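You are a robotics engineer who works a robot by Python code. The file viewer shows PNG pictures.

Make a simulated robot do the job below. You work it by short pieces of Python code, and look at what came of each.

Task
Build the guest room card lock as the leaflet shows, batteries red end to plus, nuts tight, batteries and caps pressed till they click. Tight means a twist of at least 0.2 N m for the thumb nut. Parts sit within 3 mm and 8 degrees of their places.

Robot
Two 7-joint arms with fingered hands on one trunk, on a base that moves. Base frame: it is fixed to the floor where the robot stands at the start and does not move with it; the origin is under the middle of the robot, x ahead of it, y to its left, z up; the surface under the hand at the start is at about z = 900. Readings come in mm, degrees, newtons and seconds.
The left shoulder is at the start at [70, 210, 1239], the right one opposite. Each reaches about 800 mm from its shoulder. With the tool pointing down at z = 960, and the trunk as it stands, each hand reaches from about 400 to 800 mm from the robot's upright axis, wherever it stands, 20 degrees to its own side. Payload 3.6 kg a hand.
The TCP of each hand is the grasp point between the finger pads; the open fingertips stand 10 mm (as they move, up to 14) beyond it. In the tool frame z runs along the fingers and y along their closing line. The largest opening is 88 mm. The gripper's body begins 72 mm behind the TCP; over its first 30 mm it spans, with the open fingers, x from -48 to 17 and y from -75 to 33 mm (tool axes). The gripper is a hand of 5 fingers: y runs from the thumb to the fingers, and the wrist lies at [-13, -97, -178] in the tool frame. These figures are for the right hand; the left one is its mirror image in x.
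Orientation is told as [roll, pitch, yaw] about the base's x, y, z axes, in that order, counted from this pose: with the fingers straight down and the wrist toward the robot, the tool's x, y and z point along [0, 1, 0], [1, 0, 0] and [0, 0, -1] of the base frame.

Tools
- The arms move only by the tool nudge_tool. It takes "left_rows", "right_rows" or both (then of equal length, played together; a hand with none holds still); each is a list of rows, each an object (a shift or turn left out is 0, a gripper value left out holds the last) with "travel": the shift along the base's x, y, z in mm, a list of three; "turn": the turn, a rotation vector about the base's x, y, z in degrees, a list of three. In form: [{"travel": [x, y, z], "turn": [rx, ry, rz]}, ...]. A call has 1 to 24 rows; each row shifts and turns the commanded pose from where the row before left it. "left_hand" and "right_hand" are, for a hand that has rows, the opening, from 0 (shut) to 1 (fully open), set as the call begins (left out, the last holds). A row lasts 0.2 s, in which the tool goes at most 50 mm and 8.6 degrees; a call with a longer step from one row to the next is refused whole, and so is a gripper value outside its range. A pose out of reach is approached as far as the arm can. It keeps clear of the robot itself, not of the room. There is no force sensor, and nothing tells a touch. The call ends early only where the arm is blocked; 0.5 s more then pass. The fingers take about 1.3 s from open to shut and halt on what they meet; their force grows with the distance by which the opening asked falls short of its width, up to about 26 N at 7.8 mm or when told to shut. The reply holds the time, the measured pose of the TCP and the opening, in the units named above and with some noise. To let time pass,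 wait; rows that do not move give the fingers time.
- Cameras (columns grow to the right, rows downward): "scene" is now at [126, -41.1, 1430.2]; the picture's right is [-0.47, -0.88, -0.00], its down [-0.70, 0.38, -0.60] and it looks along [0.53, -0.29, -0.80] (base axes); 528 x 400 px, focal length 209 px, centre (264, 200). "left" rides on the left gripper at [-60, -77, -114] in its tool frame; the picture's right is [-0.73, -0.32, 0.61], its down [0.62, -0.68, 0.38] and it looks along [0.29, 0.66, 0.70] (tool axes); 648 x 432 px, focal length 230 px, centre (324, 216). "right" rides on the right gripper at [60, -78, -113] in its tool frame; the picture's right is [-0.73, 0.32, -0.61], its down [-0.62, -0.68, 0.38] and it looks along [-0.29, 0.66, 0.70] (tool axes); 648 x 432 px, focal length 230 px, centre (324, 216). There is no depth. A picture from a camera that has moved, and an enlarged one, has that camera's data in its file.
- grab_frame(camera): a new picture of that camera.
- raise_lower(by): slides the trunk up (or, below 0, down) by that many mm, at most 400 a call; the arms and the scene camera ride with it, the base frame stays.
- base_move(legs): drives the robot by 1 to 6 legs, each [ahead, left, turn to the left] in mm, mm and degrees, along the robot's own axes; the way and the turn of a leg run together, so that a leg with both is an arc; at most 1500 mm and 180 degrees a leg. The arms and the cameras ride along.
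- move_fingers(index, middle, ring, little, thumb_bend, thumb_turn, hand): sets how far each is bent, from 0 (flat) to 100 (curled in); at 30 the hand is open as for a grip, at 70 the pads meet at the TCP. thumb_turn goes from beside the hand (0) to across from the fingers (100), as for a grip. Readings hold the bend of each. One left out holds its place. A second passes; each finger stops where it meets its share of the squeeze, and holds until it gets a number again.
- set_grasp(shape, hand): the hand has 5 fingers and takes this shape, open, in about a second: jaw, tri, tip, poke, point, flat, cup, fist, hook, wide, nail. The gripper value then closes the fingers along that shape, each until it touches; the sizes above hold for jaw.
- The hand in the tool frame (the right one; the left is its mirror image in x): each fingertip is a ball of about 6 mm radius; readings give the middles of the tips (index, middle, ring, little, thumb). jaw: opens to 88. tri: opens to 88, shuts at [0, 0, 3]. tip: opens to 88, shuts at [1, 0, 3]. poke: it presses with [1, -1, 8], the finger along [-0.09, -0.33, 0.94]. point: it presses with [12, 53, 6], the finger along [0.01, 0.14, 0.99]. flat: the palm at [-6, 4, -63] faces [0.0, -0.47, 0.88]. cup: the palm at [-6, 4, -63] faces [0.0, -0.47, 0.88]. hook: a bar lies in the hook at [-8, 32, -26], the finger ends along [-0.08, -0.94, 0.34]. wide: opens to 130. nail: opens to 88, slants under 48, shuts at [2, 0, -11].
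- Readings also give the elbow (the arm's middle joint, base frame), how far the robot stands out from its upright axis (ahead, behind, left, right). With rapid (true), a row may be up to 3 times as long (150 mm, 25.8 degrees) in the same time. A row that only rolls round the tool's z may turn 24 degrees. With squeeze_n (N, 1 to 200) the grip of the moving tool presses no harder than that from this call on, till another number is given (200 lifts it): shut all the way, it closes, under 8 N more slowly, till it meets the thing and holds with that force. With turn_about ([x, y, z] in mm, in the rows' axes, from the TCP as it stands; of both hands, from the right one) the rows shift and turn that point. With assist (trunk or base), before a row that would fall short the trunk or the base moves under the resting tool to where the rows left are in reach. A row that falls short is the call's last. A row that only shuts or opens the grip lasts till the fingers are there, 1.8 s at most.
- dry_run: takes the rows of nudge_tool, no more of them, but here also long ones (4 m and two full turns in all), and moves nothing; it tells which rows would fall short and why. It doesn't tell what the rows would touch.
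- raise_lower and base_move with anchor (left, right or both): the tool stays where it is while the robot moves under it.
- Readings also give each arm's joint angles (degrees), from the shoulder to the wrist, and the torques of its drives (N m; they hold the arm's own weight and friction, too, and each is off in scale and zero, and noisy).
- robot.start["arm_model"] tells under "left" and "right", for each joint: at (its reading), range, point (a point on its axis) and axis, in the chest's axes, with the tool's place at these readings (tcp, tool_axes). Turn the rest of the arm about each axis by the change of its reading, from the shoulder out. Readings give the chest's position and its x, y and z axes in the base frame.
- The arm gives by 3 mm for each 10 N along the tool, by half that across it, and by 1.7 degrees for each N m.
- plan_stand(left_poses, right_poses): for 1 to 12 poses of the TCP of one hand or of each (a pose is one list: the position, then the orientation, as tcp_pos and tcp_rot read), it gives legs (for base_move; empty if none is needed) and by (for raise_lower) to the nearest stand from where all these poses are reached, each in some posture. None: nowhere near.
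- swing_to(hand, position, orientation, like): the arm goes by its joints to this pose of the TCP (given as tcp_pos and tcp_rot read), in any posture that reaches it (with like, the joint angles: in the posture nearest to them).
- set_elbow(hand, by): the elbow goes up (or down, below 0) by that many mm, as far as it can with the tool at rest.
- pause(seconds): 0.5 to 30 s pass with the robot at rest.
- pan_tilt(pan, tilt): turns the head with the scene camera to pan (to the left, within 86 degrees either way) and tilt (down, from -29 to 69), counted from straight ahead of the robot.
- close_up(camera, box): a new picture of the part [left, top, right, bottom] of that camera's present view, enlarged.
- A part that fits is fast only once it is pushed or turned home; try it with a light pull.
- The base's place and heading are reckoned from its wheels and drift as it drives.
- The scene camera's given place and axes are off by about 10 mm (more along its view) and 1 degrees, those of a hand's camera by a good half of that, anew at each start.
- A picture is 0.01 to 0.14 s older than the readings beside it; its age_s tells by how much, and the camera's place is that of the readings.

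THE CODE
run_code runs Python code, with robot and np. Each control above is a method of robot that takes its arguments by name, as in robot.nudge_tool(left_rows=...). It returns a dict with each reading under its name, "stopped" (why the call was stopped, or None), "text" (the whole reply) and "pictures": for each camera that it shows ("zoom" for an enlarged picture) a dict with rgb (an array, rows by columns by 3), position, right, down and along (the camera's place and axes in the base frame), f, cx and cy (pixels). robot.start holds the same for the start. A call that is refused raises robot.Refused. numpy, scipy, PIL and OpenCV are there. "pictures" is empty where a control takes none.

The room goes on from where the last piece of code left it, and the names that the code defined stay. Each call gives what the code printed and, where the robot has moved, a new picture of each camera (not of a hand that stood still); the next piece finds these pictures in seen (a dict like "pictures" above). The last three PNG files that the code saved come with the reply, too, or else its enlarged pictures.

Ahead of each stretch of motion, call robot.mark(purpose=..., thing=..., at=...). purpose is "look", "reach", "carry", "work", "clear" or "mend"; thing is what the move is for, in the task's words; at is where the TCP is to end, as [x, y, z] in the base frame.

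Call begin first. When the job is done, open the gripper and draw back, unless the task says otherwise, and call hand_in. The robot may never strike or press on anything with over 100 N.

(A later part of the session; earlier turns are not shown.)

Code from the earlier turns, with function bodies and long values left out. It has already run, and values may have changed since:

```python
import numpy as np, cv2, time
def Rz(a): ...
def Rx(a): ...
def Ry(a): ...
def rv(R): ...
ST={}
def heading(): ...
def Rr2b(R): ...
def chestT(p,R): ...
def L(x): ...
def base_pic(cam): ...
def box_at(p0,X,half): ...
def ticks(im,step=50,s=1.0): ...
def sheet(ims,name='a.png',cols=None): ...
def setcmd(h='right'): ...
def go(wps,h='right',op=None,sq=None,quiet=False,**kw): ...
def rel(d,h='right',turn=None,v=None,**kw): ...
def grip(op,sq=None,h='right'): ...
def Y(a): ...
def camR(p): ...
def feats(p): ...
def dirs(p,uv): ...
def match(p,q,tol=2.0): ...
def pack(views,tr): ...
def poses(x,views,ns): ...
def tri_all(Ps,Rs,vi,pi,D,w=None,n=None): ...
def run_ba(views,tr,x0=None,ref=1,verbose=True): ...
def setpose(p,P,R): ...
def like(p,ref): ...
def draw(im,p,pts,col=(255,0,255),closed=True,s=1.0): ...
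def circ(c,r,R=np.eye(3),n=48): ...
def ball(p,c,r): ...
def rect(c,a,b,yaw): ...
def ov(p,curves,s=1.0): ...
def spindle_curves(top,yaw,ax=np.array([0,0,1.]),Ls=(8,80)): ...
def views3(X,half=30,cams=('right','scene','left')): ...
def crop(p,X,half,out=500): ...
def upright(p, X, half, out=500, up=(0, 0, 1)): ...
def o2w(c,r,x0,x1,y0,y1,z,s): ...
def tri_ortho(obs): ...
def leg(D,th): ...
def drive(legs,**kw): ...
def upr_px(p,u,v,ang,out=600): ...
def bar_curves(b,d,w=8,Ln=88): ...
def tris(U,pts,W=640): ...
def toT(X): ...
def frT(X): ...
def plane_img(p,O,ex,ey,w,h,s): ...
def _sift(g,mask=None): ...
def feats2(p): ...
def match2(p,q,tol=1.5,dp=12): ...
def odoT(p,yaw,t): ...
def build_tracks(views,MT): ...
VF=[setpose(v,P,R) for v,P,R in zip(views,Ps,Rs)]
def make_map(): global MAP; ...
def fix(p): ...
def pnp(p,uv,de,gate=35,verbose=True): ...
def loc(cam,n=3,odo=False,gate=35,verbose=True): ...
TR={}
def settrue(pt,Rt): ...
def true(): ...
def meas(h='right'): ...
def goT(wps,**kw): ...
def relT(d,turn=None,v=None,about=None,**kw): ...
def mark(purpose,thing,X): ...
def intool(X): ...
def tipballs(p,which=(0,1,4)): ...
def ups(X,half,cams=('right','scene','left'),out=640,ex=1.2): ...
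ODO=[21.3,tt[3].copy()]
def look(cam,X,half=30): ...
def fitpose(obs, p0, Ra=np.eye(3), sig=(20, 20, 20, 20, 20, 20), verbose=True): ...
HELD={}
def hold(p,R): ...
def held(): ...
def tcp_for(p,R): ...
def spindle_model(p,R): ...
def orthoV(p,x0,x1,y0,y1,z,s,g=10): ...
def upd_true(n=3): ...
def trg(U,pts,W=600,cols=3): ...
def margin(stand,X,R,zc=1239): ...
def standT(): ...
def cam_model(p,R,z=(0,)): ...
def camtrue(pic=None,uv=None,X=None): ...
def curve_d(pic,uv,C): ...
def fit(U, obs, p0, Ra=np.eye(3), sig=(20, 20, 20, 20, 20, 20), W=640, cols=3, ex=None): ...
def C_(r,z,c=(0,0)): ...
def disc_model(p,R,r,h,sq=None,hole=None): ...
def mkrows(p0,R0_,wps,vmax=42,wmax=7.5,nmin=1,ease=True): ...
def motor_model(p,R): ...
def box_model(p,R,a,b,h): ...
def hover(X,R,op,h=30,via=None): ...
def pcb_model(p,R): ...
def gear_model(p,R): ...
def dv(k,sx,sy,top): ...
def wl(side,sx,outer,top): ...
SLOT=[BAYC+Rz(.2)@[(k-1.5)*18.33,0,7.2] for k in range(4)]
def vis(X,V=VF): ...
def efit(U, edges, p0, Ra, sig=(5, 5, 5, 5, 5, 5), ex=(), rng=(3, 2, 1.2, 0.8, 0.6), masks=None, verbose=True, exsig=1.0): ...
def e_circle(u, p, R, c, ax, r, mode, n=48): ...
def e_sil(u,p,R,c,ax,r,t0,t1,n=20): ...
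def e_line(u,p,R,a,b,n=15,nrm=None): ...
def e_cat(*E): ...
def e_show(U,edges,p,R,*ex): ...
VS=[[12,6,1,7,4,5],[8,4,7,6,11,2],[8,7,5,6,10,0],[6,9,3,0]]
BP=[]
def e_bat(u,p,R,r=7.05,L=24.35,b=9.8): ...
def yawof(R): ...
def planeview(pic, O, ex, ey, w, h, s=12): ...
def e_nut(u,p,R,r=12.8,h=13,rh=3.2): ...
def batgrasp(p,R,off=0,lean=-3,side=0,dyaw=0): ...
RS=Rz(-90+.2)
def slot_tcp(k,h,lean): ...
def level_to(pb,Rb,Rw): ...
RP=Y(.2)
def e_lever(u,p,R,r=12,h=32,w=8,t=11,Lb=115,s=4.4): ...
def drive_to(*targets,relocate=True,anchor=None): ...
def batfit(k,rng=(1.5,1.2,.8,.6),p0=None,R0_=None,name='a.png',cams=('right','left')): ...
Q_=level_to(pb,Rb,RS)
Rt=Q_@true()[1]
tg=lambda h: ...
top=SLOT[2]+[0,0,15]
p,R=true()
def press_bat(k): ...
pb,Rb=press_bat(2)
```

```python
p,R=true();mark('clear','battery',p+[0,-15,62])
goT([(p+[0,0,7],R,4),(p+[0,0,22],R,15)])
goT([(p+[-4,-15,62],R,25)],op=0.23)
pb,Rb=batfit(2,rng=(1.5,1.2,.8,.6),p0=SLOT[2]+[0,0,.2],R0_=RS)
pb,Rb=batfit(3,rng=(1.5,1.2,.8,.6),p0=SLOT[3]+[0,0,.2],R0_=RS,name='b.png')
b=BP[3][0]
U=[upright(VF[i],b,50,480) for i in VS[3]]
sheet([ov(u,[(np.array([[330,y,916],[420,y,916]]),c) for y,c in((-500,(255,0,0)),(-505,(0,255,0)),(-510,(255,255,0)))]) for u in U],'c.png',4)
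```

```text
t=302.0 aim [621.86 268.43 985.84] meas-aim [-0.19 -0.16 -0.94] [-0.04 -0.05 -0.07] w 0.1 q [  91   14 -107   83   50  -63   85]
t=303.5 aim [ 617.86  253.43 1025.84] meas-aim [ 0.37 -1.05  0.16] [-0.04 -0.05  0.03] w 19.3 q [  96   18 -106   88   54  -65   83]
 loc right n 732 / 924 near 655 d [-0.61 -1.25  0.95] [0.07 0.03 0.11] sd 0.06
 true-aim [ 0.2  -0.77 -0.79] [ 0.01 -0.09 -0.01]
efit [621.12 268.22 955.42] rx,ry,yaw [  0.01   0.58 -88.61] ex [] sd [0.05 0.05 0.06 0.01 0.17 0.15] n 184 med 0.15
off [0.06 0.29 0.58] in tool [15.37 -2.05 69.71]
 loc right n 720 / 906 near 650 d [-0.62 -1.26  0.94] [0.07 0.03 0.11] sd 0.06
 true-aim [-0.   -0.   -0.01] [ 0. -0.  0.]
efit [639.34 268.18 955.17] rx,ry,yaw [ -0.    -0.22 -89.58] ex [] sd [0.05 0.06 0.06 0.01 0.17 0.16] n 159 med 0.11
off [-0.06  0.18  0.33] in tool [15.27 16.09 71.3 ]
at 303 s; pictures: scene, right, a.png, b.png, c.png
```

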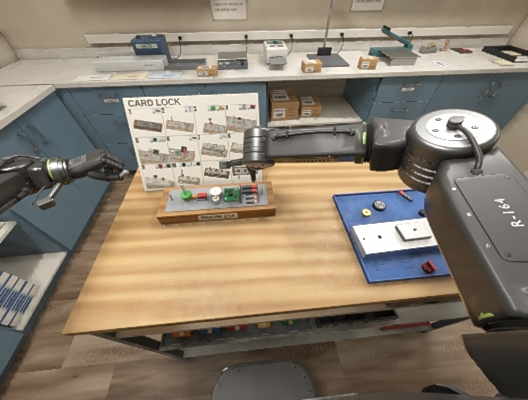

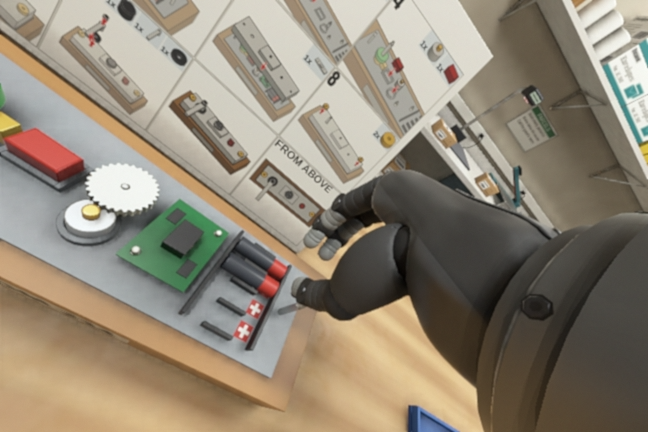

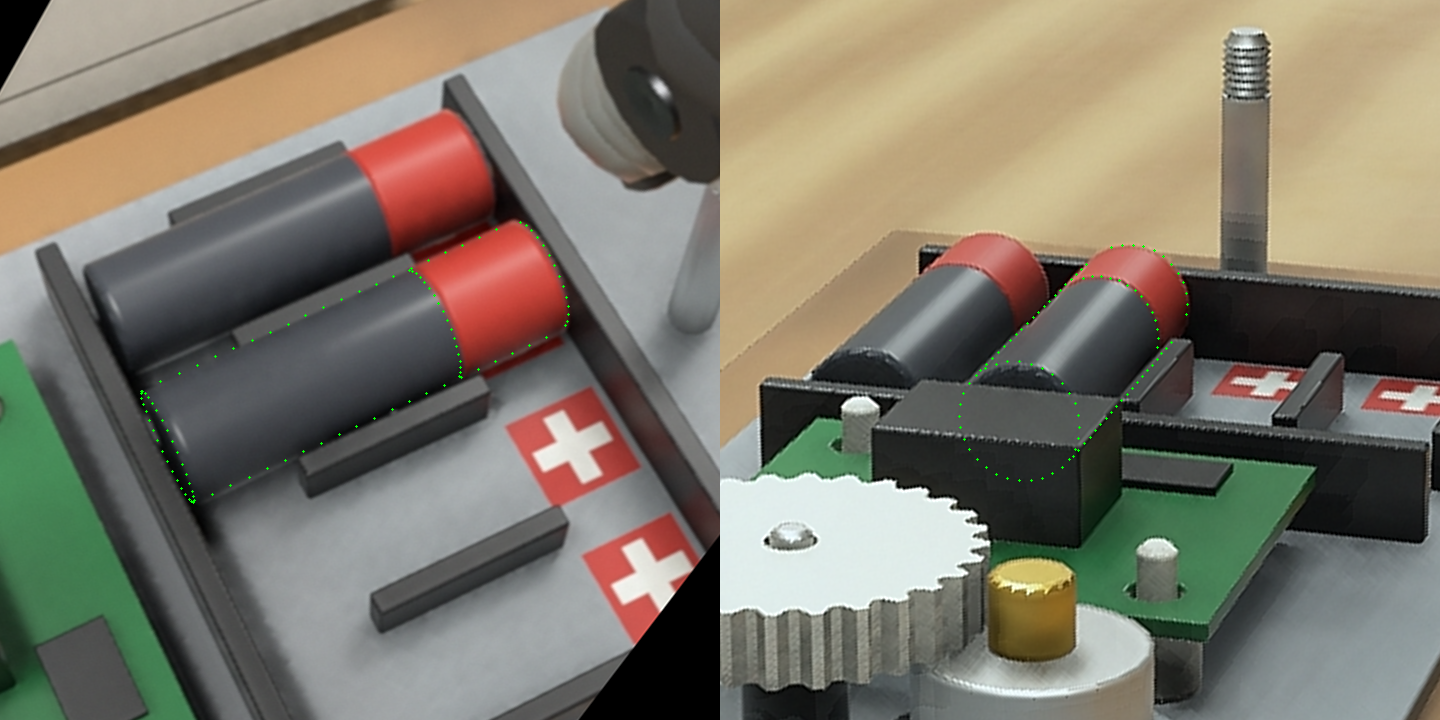

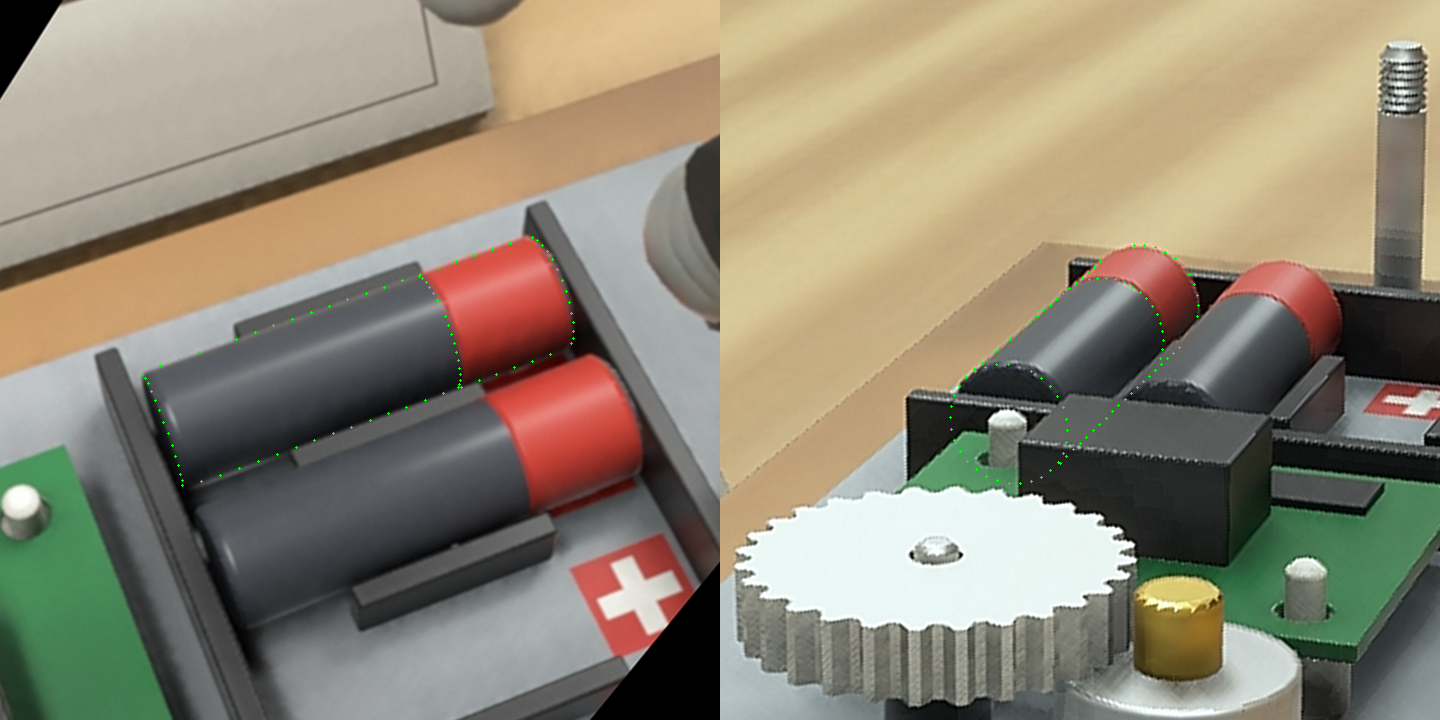

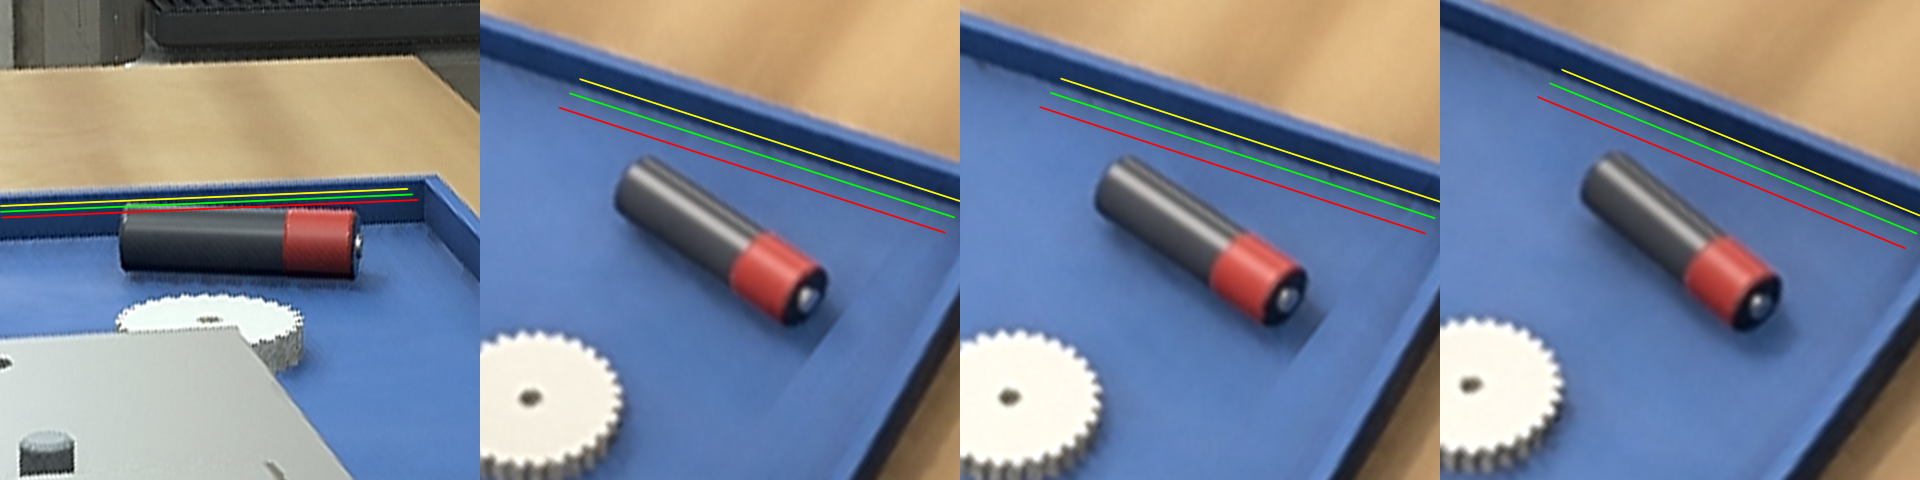

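```python
def dryT(wps):
    pt,Rt=true();Q=Rz(ODO[0]);rows=[]
    for w in wps:
        R1=Rt if w[1] is None else w[1]
        rows.append({'travel':L(Q.T@(np.array(w[0],float)-pt)),'turn':L(Q.T@rv(R1@Rt.T))});pt,Rt=np.array(w[0],float),R1
    print(robot.dry_run(right_rows=rows)['text'][:700])
G,RG=batgrasp(*BP[3],off=0,side=0.5);print(G)
VIA=[(np.array([560,-150,1020.]),Y(-35)@Rx(-4),45),(np.array([400,-455,990.]),Y(-100)@Rx(-3),42)]
dryT(VIA+[(G+[0,0,40],RG),(G,RG)])
```

```text
[ 372.4  -479.77  917.21]
every row is in reach
right fingertips at the last pose, as now bent (base frame): [[238.0, -550.0, 914.0], [226.0, -541.0, 913.0], [231.0, -513.0, 963.0], [224.0, -506.0, 969.0], [252.0, -519.0, 912.0]]
at 303 s; pictures: scene
```

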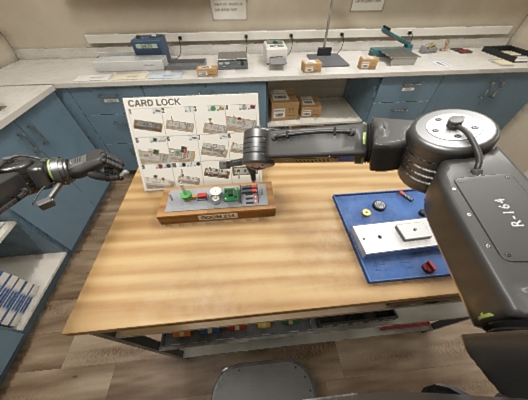

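```python
mark('reach','battery',G)
hover(G,RG,None,h=26,via=VIA)
camtrue()
U=ups(BP[3][0],42,cams=('right','scene'),out=800)
pb,Rb=efit(U[:1],e_bat,BP[3][0],BP[3][1],sig=(4,4,.05,.01,.01,1),rng=(4,3,2,1.2,.8))
sheet(e_show(U,e_bat,pb,Rb),'a.png',2)
```

```text
t=308.9 aim [ 372.4  -479.77  943.21] meas-aim [-3.41 -2.44 -0.31] [0.13 0.06 0.13] w 19.2 q [  89   81 -117   61   61  -69  102]
 camtrue-aim [-3.94 -3.   -0.11] [0.18 0.12 0.2 ]
efit [ 371.93 -481.71  914.18] rx,ry,yaw [ -0.    -0.   162.34] ex [] sd [0.06 0.06 0.05 0.01 0.01 0.22] n 83 med 0.14
at 309 s; pictures: scene, right, a.png
```

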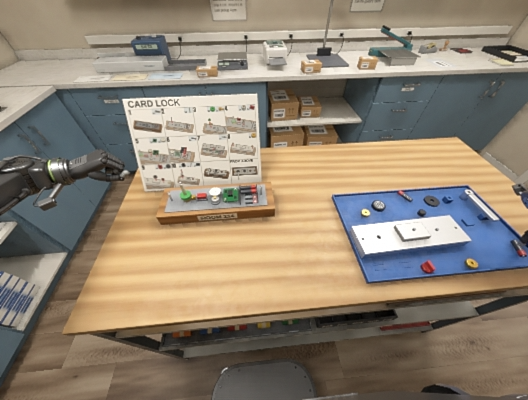

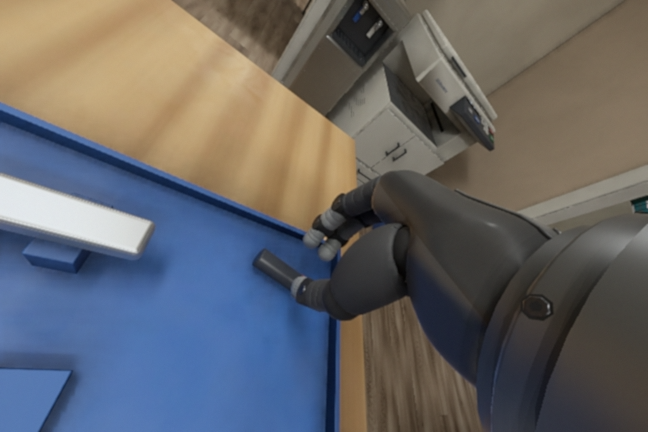

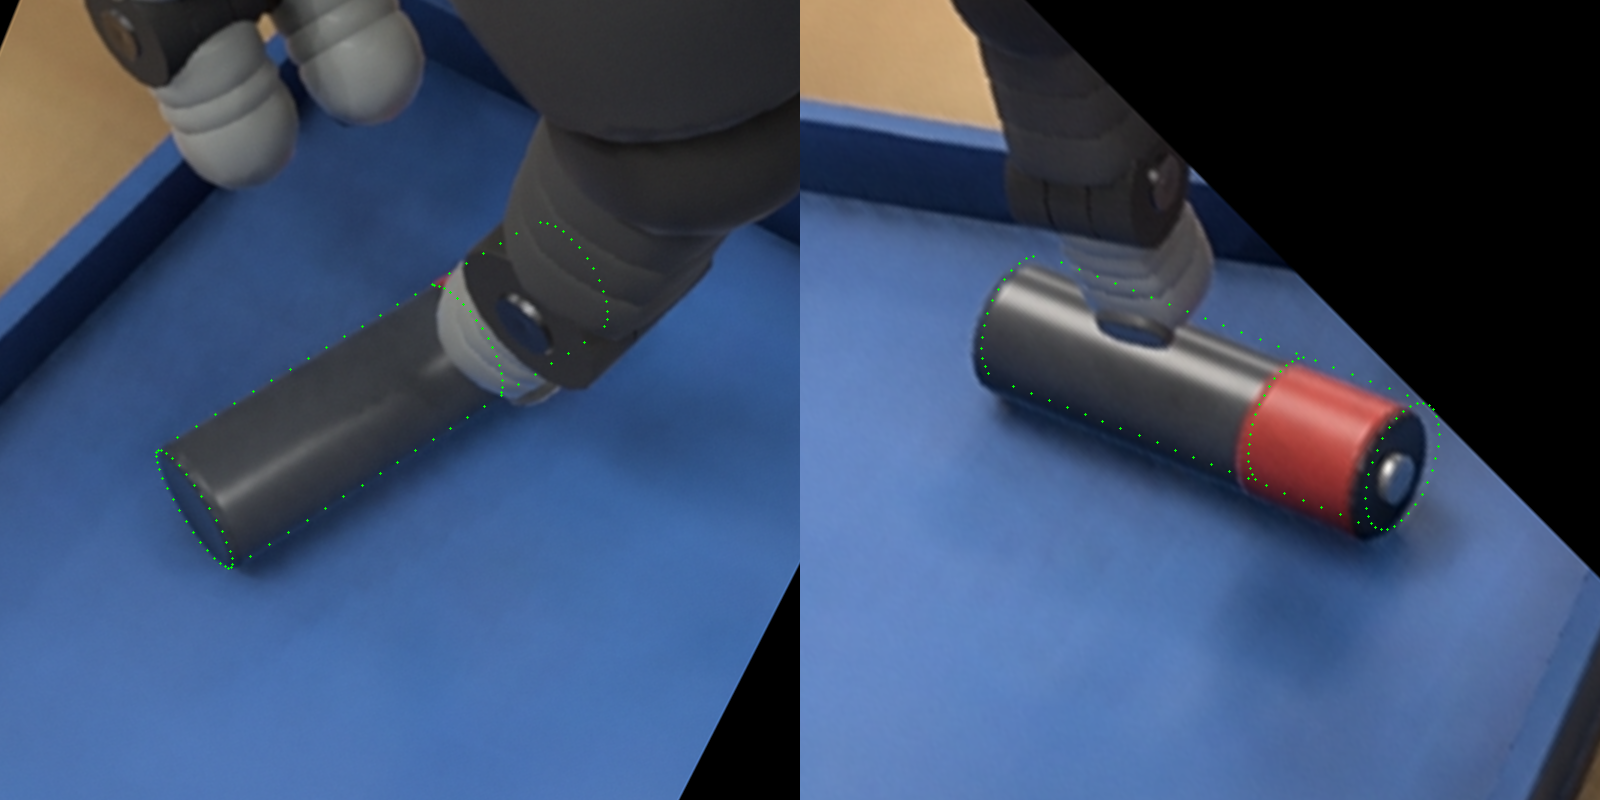

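```python
T_=np.array(ST['right_fingertips']);mid=(T_[0,1]+T_[1,1])/4+T_[4,1]/2;print(mid,T_[[0,1,4]])
G,RG=batgrasp(pb,Rb,off=0,side=mid+0.5)
goT([(G+[0,0,14],RG,6),(G+[0,0,3],RG,4),(G+[0,0,-0.3],RG,1.7)])
camtrue()
U=ups(pb,42,cams=('right',),out=800)
pb,Rb=efit(U[:1],e_bat,pb,Rb,sig=(4,4,.05,.01,.01,1),rng=(2,1.2,.8))
print(intool(pb),ST['right_fingertips'])
sheet(e_show(U,e_bat,pb,Rb),'b.png',2)
```

```text
-0.4750000000000014 [[  7.9  16.2   2.5]
 [ -7.   16.1   3.9]
 [ -0.6 -17.1   2.9]]
t=311.6 aim [ 371.83 -482.04  916.91] meas-aim [2.7  3.94 0.79] [ 0.13  0.06 -0.32] w 19.9 q [  84   77 -118   57   64  -65  105]
 camtrue-aim [ 2.98  3.12 -0.5 ] [ 0.18  0.12 -0.39]
efit [ 373.   -480.07  914.18] rx,ry,yaw [ -0.    -0.   162.78] ex [] sd [0.06 0.08 0.05 0.01 0.01 0.26] n 79 med 0.20
[-1.36  1.54  2.31] [[7.9, 16.2, 2.5], [-7.0, 16.1, 3.9], [-21.5, -5.9, -47.2], [-30.7, -7.0, -51.7], [-0.4, -14.6, 2.1]]
at 312 s; pictures: scene, right, b.png
```

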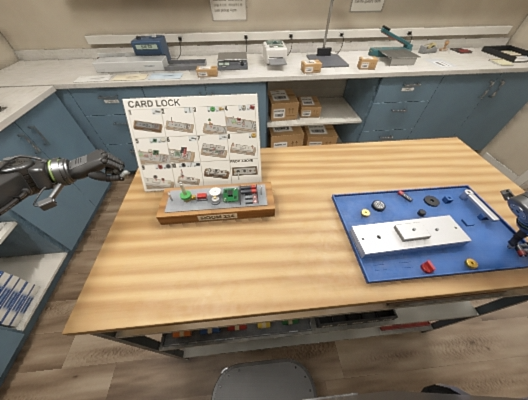

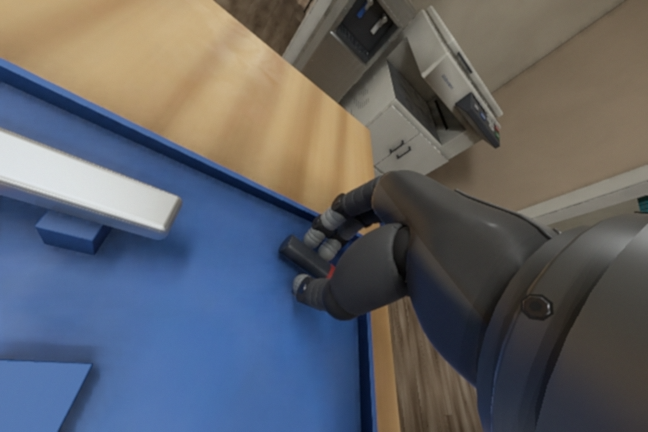

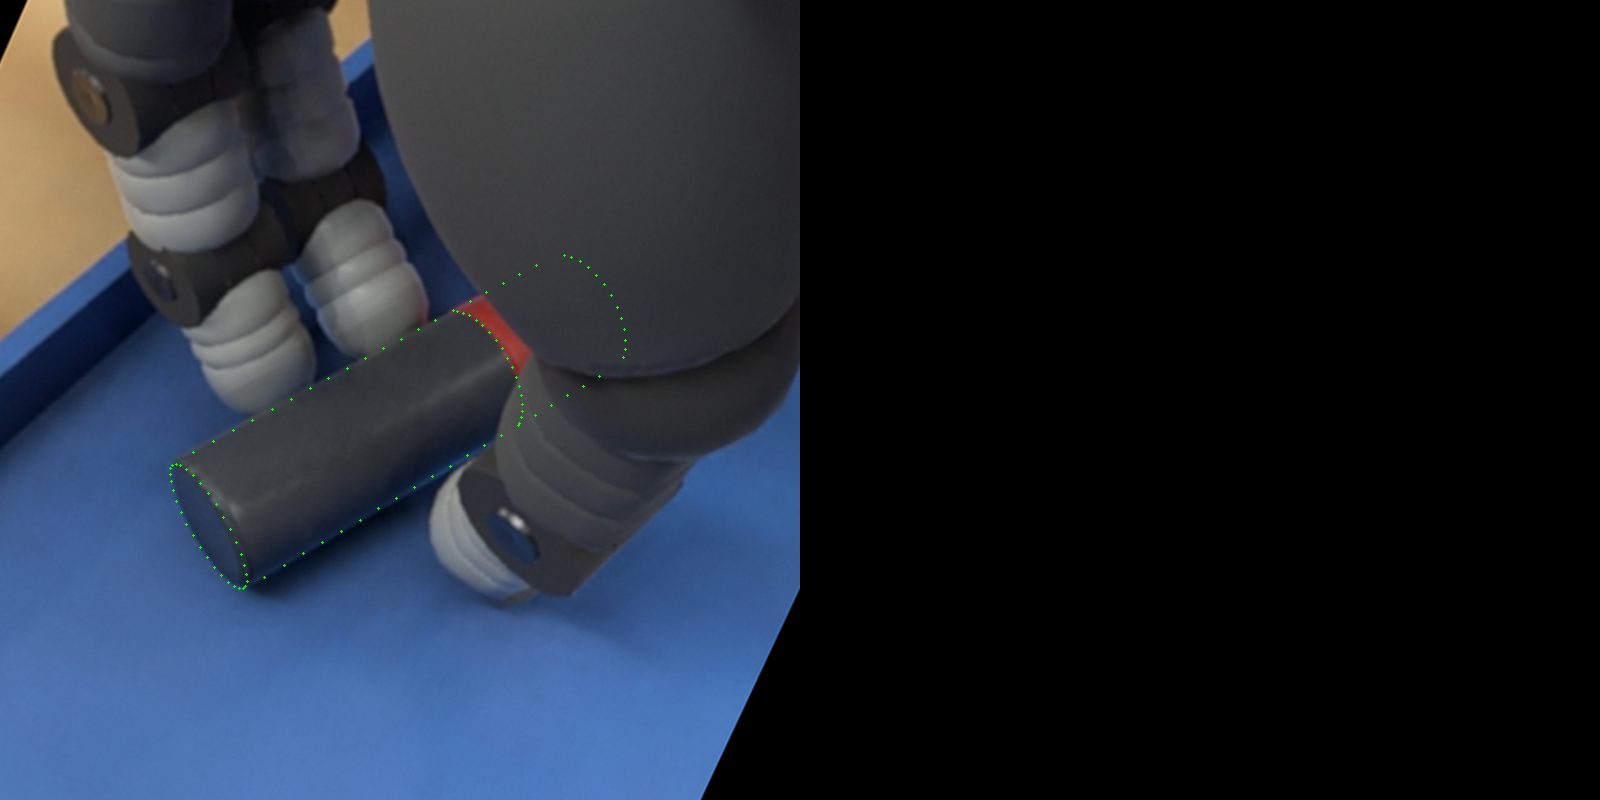

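```python
grip(0,7)
pt,Rt=true();pg=pt+Rt@[-1.2,0.3,4.0];hold(pg,Rb)
P_,R_=slot_tcp(1,0,-16);mark('carry','battery',P_+[0,0,8])
goT([(pt+[0,0,8],Rt,4),(pt+[0,0,30],Rt,11),(pt+[20,25,70],Y(-100)@Rx(-3),35),(np.array([545,-150,1020.]),Y(-40)@Rx(-8),45),(np.array([595,190,1025.]),Y(-3)@Rx(-14),45),(P_+[0,-12,58],R_,35),(P_+[0,0,42],R_,20),(P_+[0,0,30],R_,12),(P_+[0,0,20],R_,5)],wmax=8.4)
pb,Rb=batfit(1,rng=(3,2,1.2,.8,.6))
```

```text
grip w 9.6 tips [[7.8, 10.4, 2.7], [-8.6, 9.9, 3.2], [-21.2, -6.4, -49.3], [-29.9, -7.2, -54.0], [-0.6, -12.8, 3.5]] err [-0.36  0.31  1.54]
t=320.1 aim [601.34 269.46 978.6 ] meas-aim [ 0.91  1.41 -0.3 ] [0.1  0.   0.25] w 8.8 q [  88   17 -110   95   30  -70  100]
 loc right n 734 / 919 near 673 d [ 0.43 -0.79  0.53] [ 0.02  0.02 -0.05] sd 0.06
 true-aim [ 0.02  1.37 -0.11] [ 0.06 -0.    0.19]
efit [602.02 269.43 974.98] rx,ry,yaw [ 13.13   1.41 -89.88] ex [] sd [0.06 0.07 0.06 0.01 0.16 0.16] n 162 med 0.20
off [-0.71  1.56 20.14] in tool [-1.41 -0.34  3.55]
at 320 s; pictures: scene, right, a.png
```

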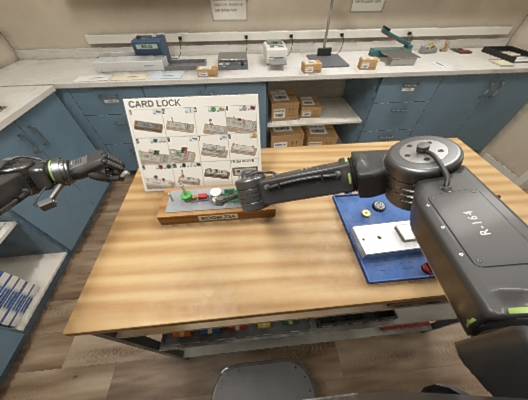

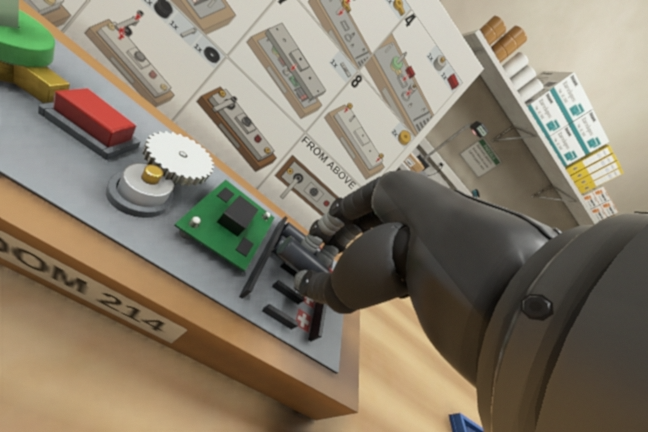

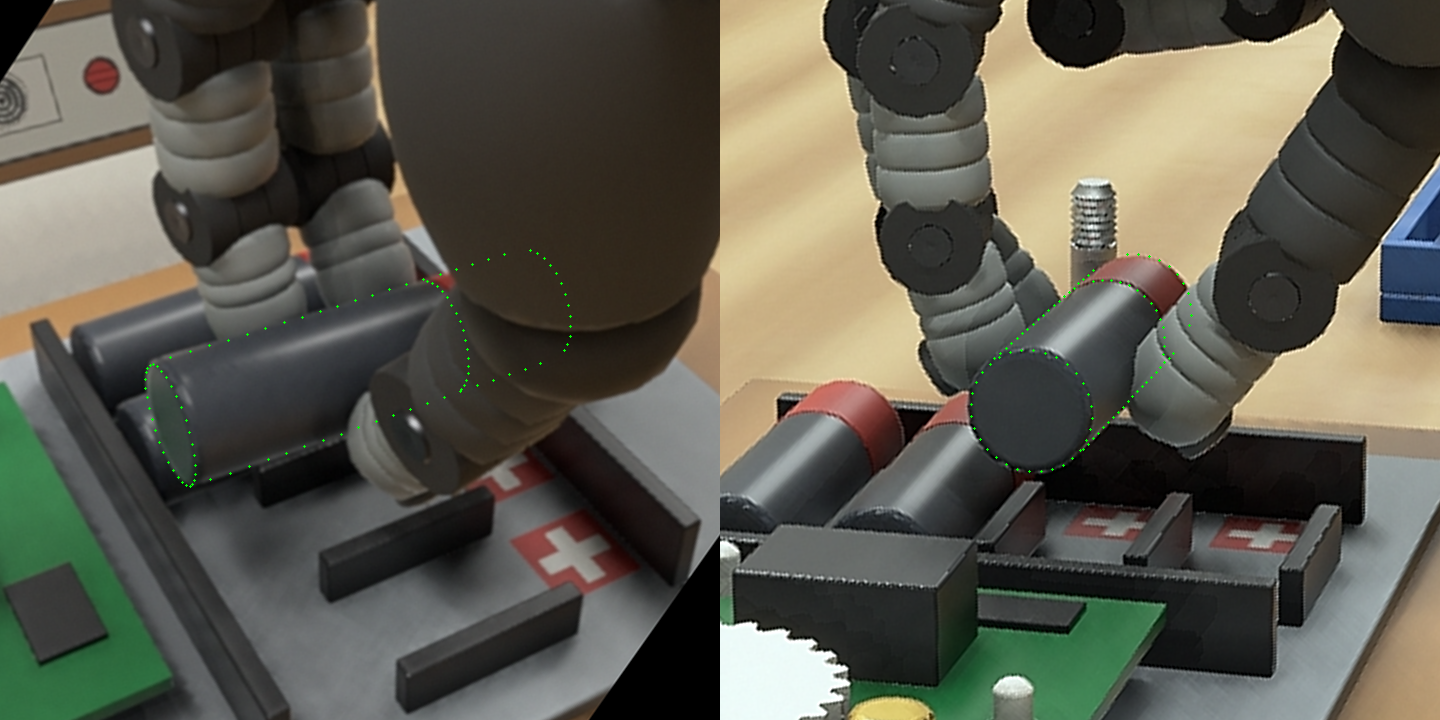

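```python
hold(pb,Rb)
Q_=level_to(pb,Rb,RS);Rt=Q_@true()[1]
tg=lambda h:SLOT[1]+[0,0.1,h]-Rt@HELD['p']
goT([(tg(14),Rt,2.1),(tg(7.4),Rt,1.7)])
pb,Rb=batfit(1)
```

```text
t=322.2 aim [602.07 269.46 965.72] meas-aim [-0.52  0.1   0.88] [ 0.29  0.2  -0.06] w 8.8 q [  89   16 -112   94   30  -69  101]
 loc right n 712 / 869 near 651 d [ 1.63 -0.01 -0.56] [-0.04  0.11  0.07] sd 0.06
 true-aim [ 0.53 -0.72  1.75] [ 0.24  0.2  -0.11]
efit [603.12 266.74 963.94] rx,ry,yaw [ 12.92   0.53 -90.9 ] ex [] sd [0.06 0.07 0.06 0.01 0.15 0.14] n 163 med 0.15
off [ 0.38 -1.13  9.1 ] in tool [-1.93 -0.48  3.56]
at 322 s; pictures: scene, right, a.png
```

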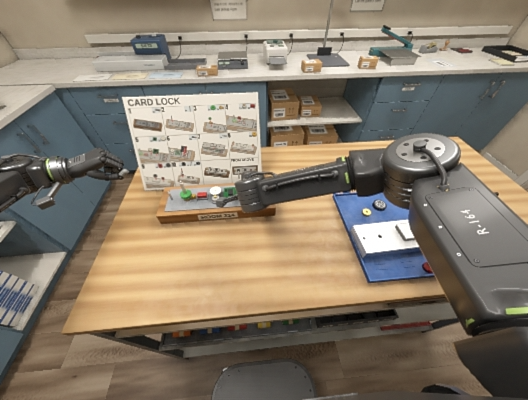

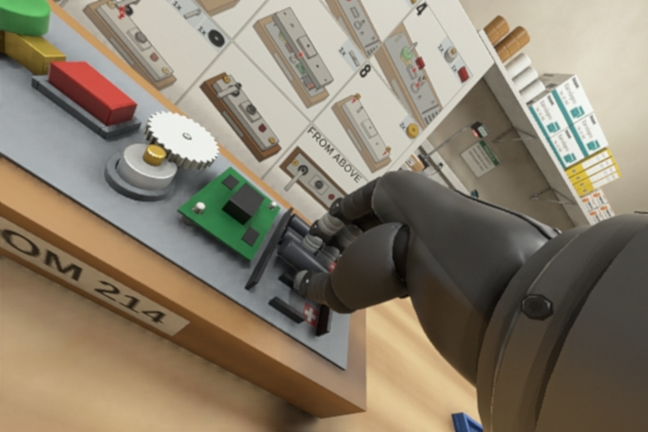

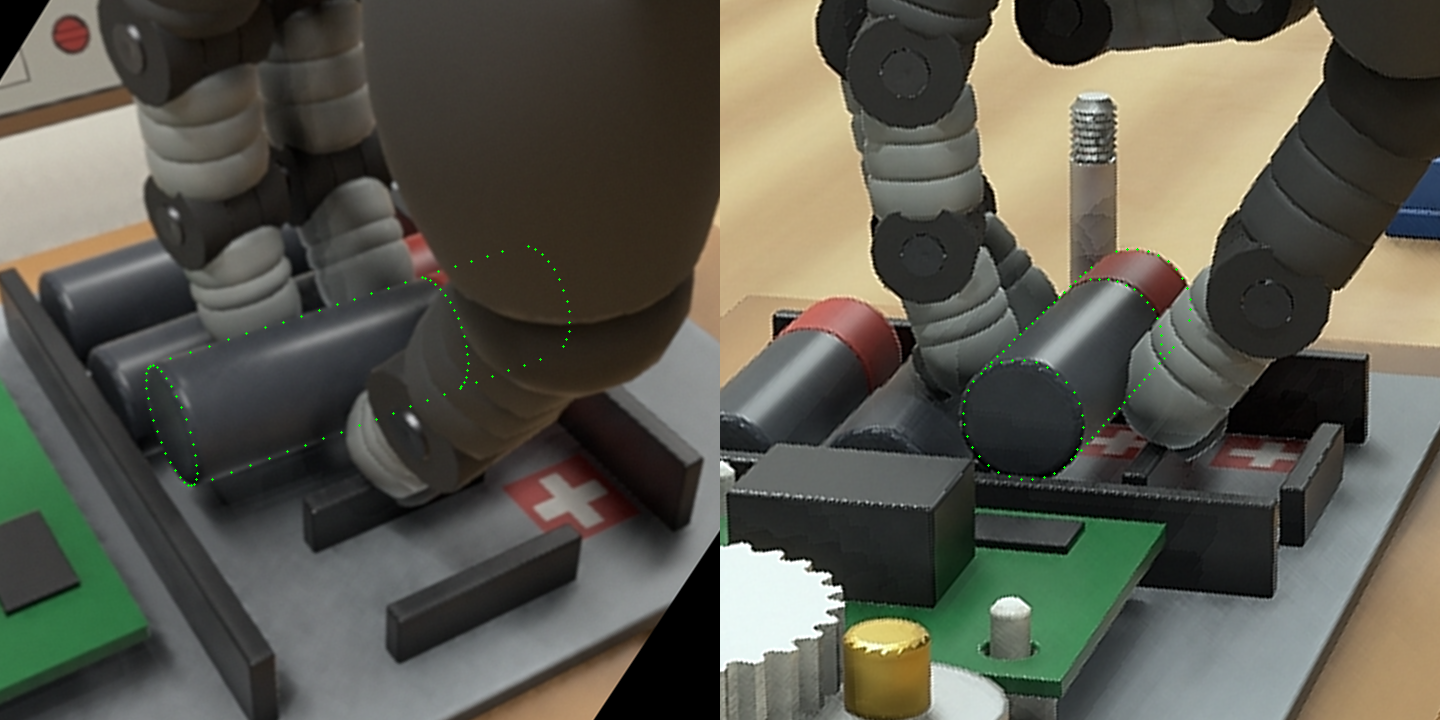

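```python
p,R=true();goT([(p+[-0.2,1.1,0.2],R,1),(p+[-0.3,1.2,-1.4],R,0.9)])
pb,Rb=batfit(1,p0=pb+[-0.3,1,-1],R0_=Rb)
```

```text
t=323.1 aim [602.3  269.94 966.06] meas-aim [-0.51 -0.72  1.14] [-0.05 -0.01  0.02] w 8.8 q [  89   15 -112   94   30  -69  101]
 loc right n 713 / 873 near 647 d [-0.11 -1.3  -0.03] [-0.05 -0.   -0.02] sd 0.06
 true-aim [ 0.02 -0.17  0.88] [-0.02  0.03 -0.  ]
efit [602.95 267.42 963.54] rx,ry,yaw [ 12.93  -0.01 -89.48] ex [] sd [0.06 0.06 0.06 0.01 0.16 0.14] n 169 med 0.15
off [ 0.22 -0.45  8.7 ] in tool [-2.3  -0.34  3.48]
at 323 s; pictures: scene, a.png
```

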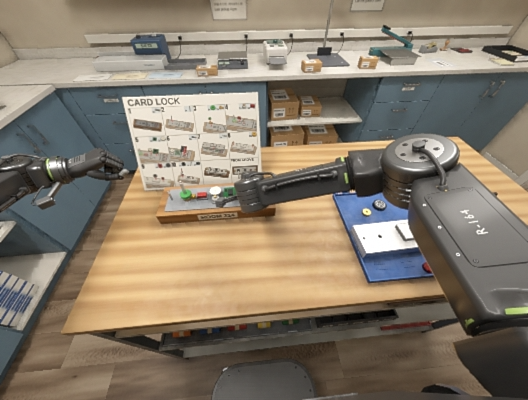

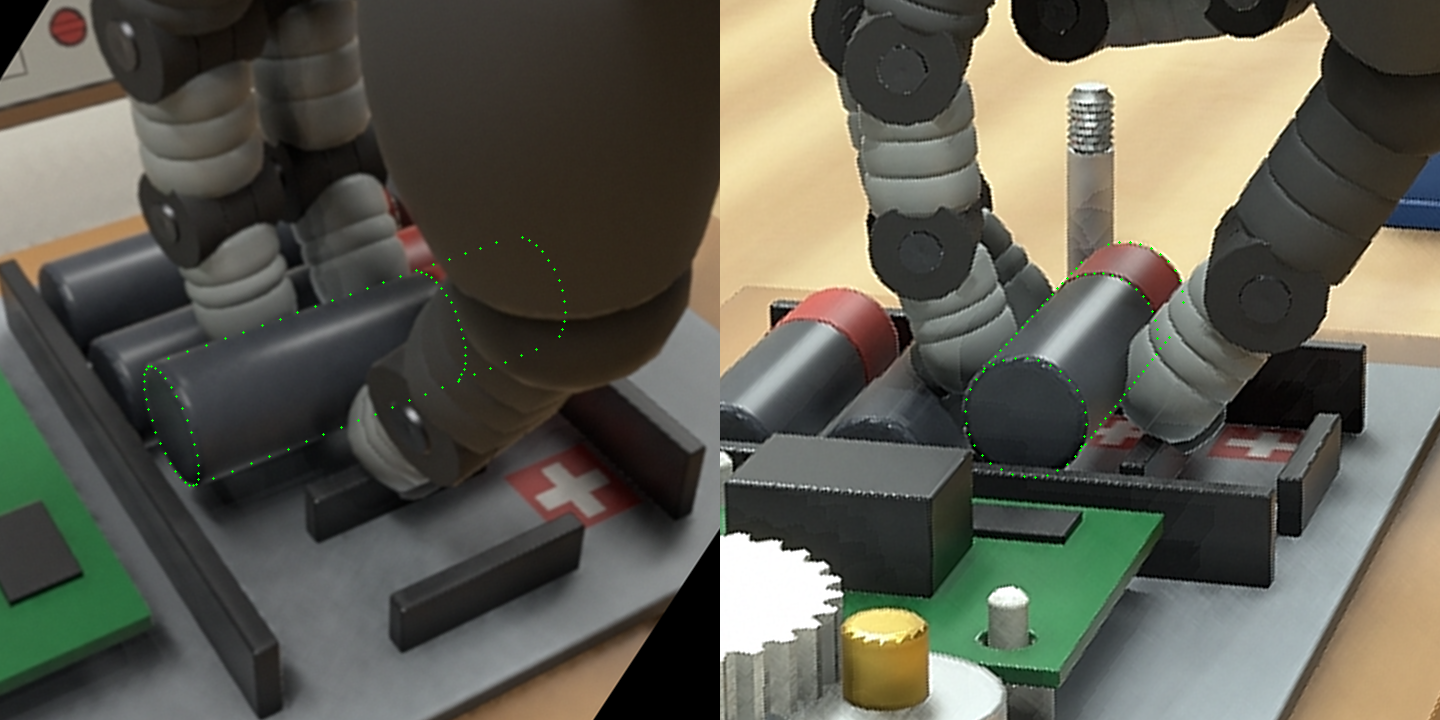

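```python
grip(0.22)
top=SLOT[1]+[0,0,15];mark('work','battery',top)
p,R=true();goT([(p+[0,0,7],R,3.5),(top+[0.6,0,14],RP@Rx(-4),4,4.5)])
pb,Rb=batfit(1,rng=(3,2,1.2,.8,.6),p0=SLOT[1]+[0,0,8],R0_=RS)
```

```text
grip w 20.1 tips [[7.1, 14.9, 3.2], [-8.6, 15.5, 2.7], [-21.1, -3.1, -54.9], [-31.1, -5.2, -59.1], [-1.0, -16.7, 3.1]] err [-2.37  0.56  1.62]
t=326.5 aim [603.34 267.87 983.84] meas-aim [-0.57 -0.21 -2.44] [-0.3 -0.   0.4] w 18.0 q [  91   16 -107   88   48  -66   88]
 loc right n 638 / 802 near 563 d [ 0.38  0.43 -0.43] [-0.02 -0.07  0.02] sd 0.06
 true-aim [-0.27  0.47 -1.81] [-0.27 -0.07  0.29]
efit [602.01 268.09 962.25] rx,ry,yaw [  0.04   1.82 -87.57] ex [] sd [0.05 0.06 0.06 0.01 0.14 0.13] n 178 med 0.15
off [-0.73  0.23  7.41] in tool [-0.15 -2.47 19.66]
at 327 s; pictures: scene, right, a.png
```

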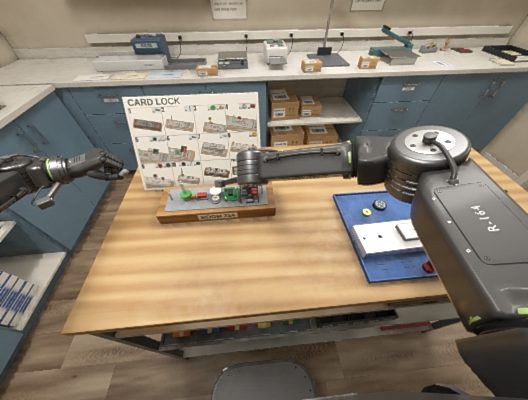

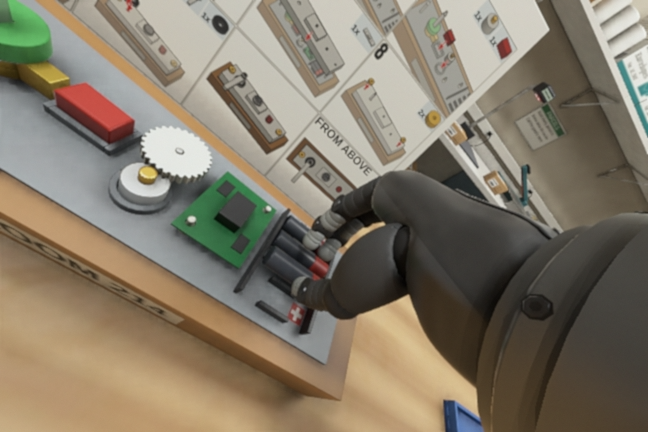

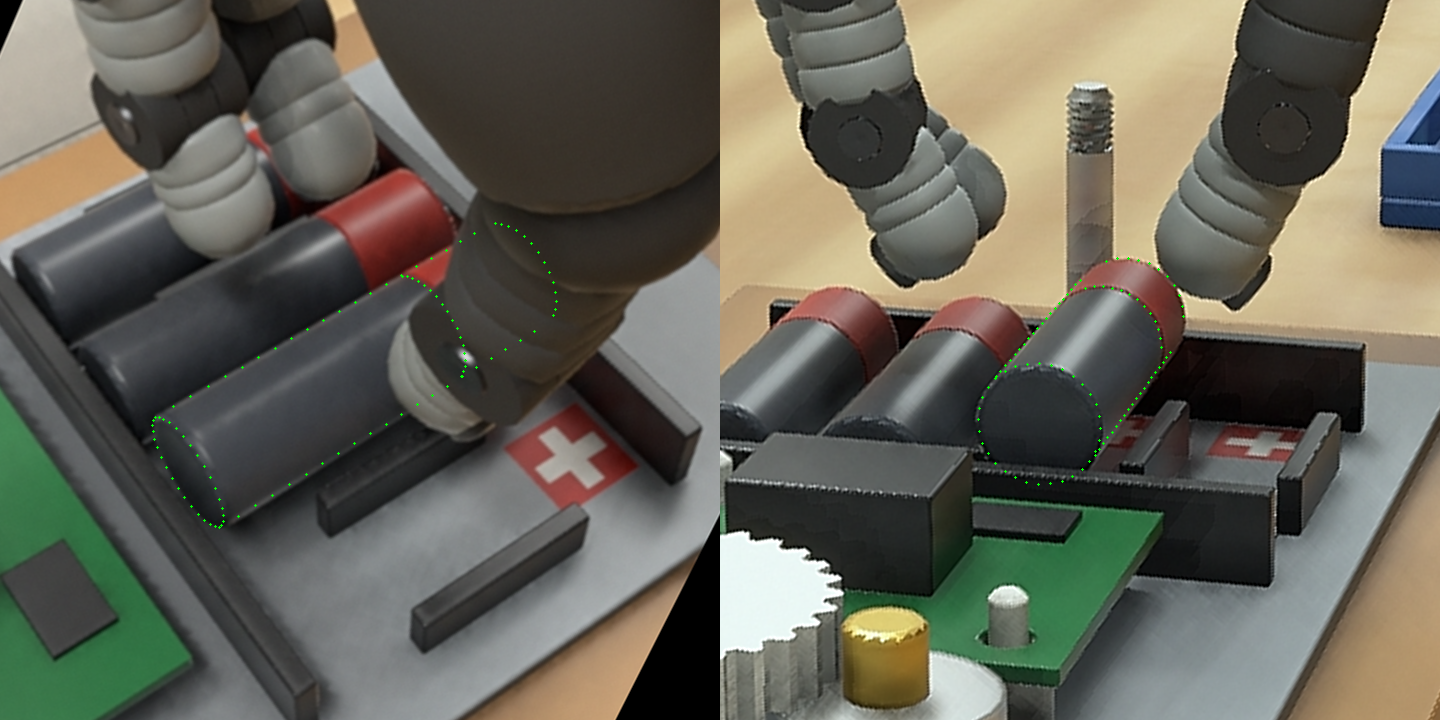

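```python
def press_bat(k,dx=0.8):
    top=SLOT[k]+[dx,0.3,15];Rp=true()[1]
    goT([(top+[0,0,11],Rp,0.5),(top+[0,0,7],Rp,2),(top+[0,0,-6.3],Rp,1.75)],op=0.0)
    print(ST['right_fingertips'])
    keep=dict(TR);r=batfit(k,rng=(2,1.5,1.2,.8,.6),p0=SLOT[k]+[0,0,0.2],R0_=RS);TR.update(keep);return r
pb,Rb=press_bat(1,0.5)
if (pb-SLOT[1])[2]<0.9:
    p,R=true();mark('clear','battery',p+[0,-15,62])
    goT([(p+[0,0,7],R,4),(p+[0,0,22],R,15)])
    goT([(p+[-4,-15,62],R,25)],op=0.24)
    pb,Rb=batfit(1,rng=(1.5,1.2,.8,.6),p0=SLOT[1]+[0,0,.3],R0_=RS,name='b.png')
```

```text
t=330.2 aim [603.24 268.17 963.54] meas-aim [-0.16  1.3   6.26] [-0.03 -0.24 -0.09] w 0.0 q [  90   15 -108   87   47  -64   89]
[[6.5, 1.8, 3.1], [-8.4, 1.1, 1.7], [-21.1, -3.4, -53.3], [-31.1, -4.8, -58.5], [-0.7, -4.2, 2.5]]
 loc right n 596 / 736 near 526 d [-0.1  -0.51 -0.11] [0.06 0.08 0.03] sd 0.06
 true-aim [-0.24  1.47  6.31] [-0.05 -0.3   0.03]
efit [602.72 268.08 954.7 ] rx,ry,yaw [  0.     0.5  -89.12] ex [] sd [0.05 0.07 0.07 0.01 0.16 0.13] n 178 med 0.19
off [-0.01  0.21 -0.14] in tool [-1.47 -1.44 15.09]
t=331.4 aim [603.24 268.17 985.54] meas-aim [ 0.16 -0.18 -0.04] [0.07 0.07 0.02] w 0.0 q [  91   16 -107   88   48  -66   88]
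t=333.0 aim [ 599.24  253.17 1025.54] meas-aim [-1.14  0.28 -1.34] [0.07 0.07 0.02] w 18.4 q [  96   20 -106   93   53  -68   86]
 loc right n 795 / 1003 near 705 d [ 0.18 -0.67 -0.42] [-0.   -0.01 -0.07] sd 0.06
 true-aim [-0.55  0.25 -0.7 ] [ 0.01 -0.01 -0.02]
efit [602.77 268.12 955.31] rx,ry,yaw [  0.01   0.34 -88.04] ex [] sd [0.04 0.05 0.06 0.01 0.16 0.14] n 194 med 0.17
off [0.04 0.25 0.47] in tool [14.98 -0.74 69.58]
at 333 s; pictures: scene, right, a.png, b.png
```

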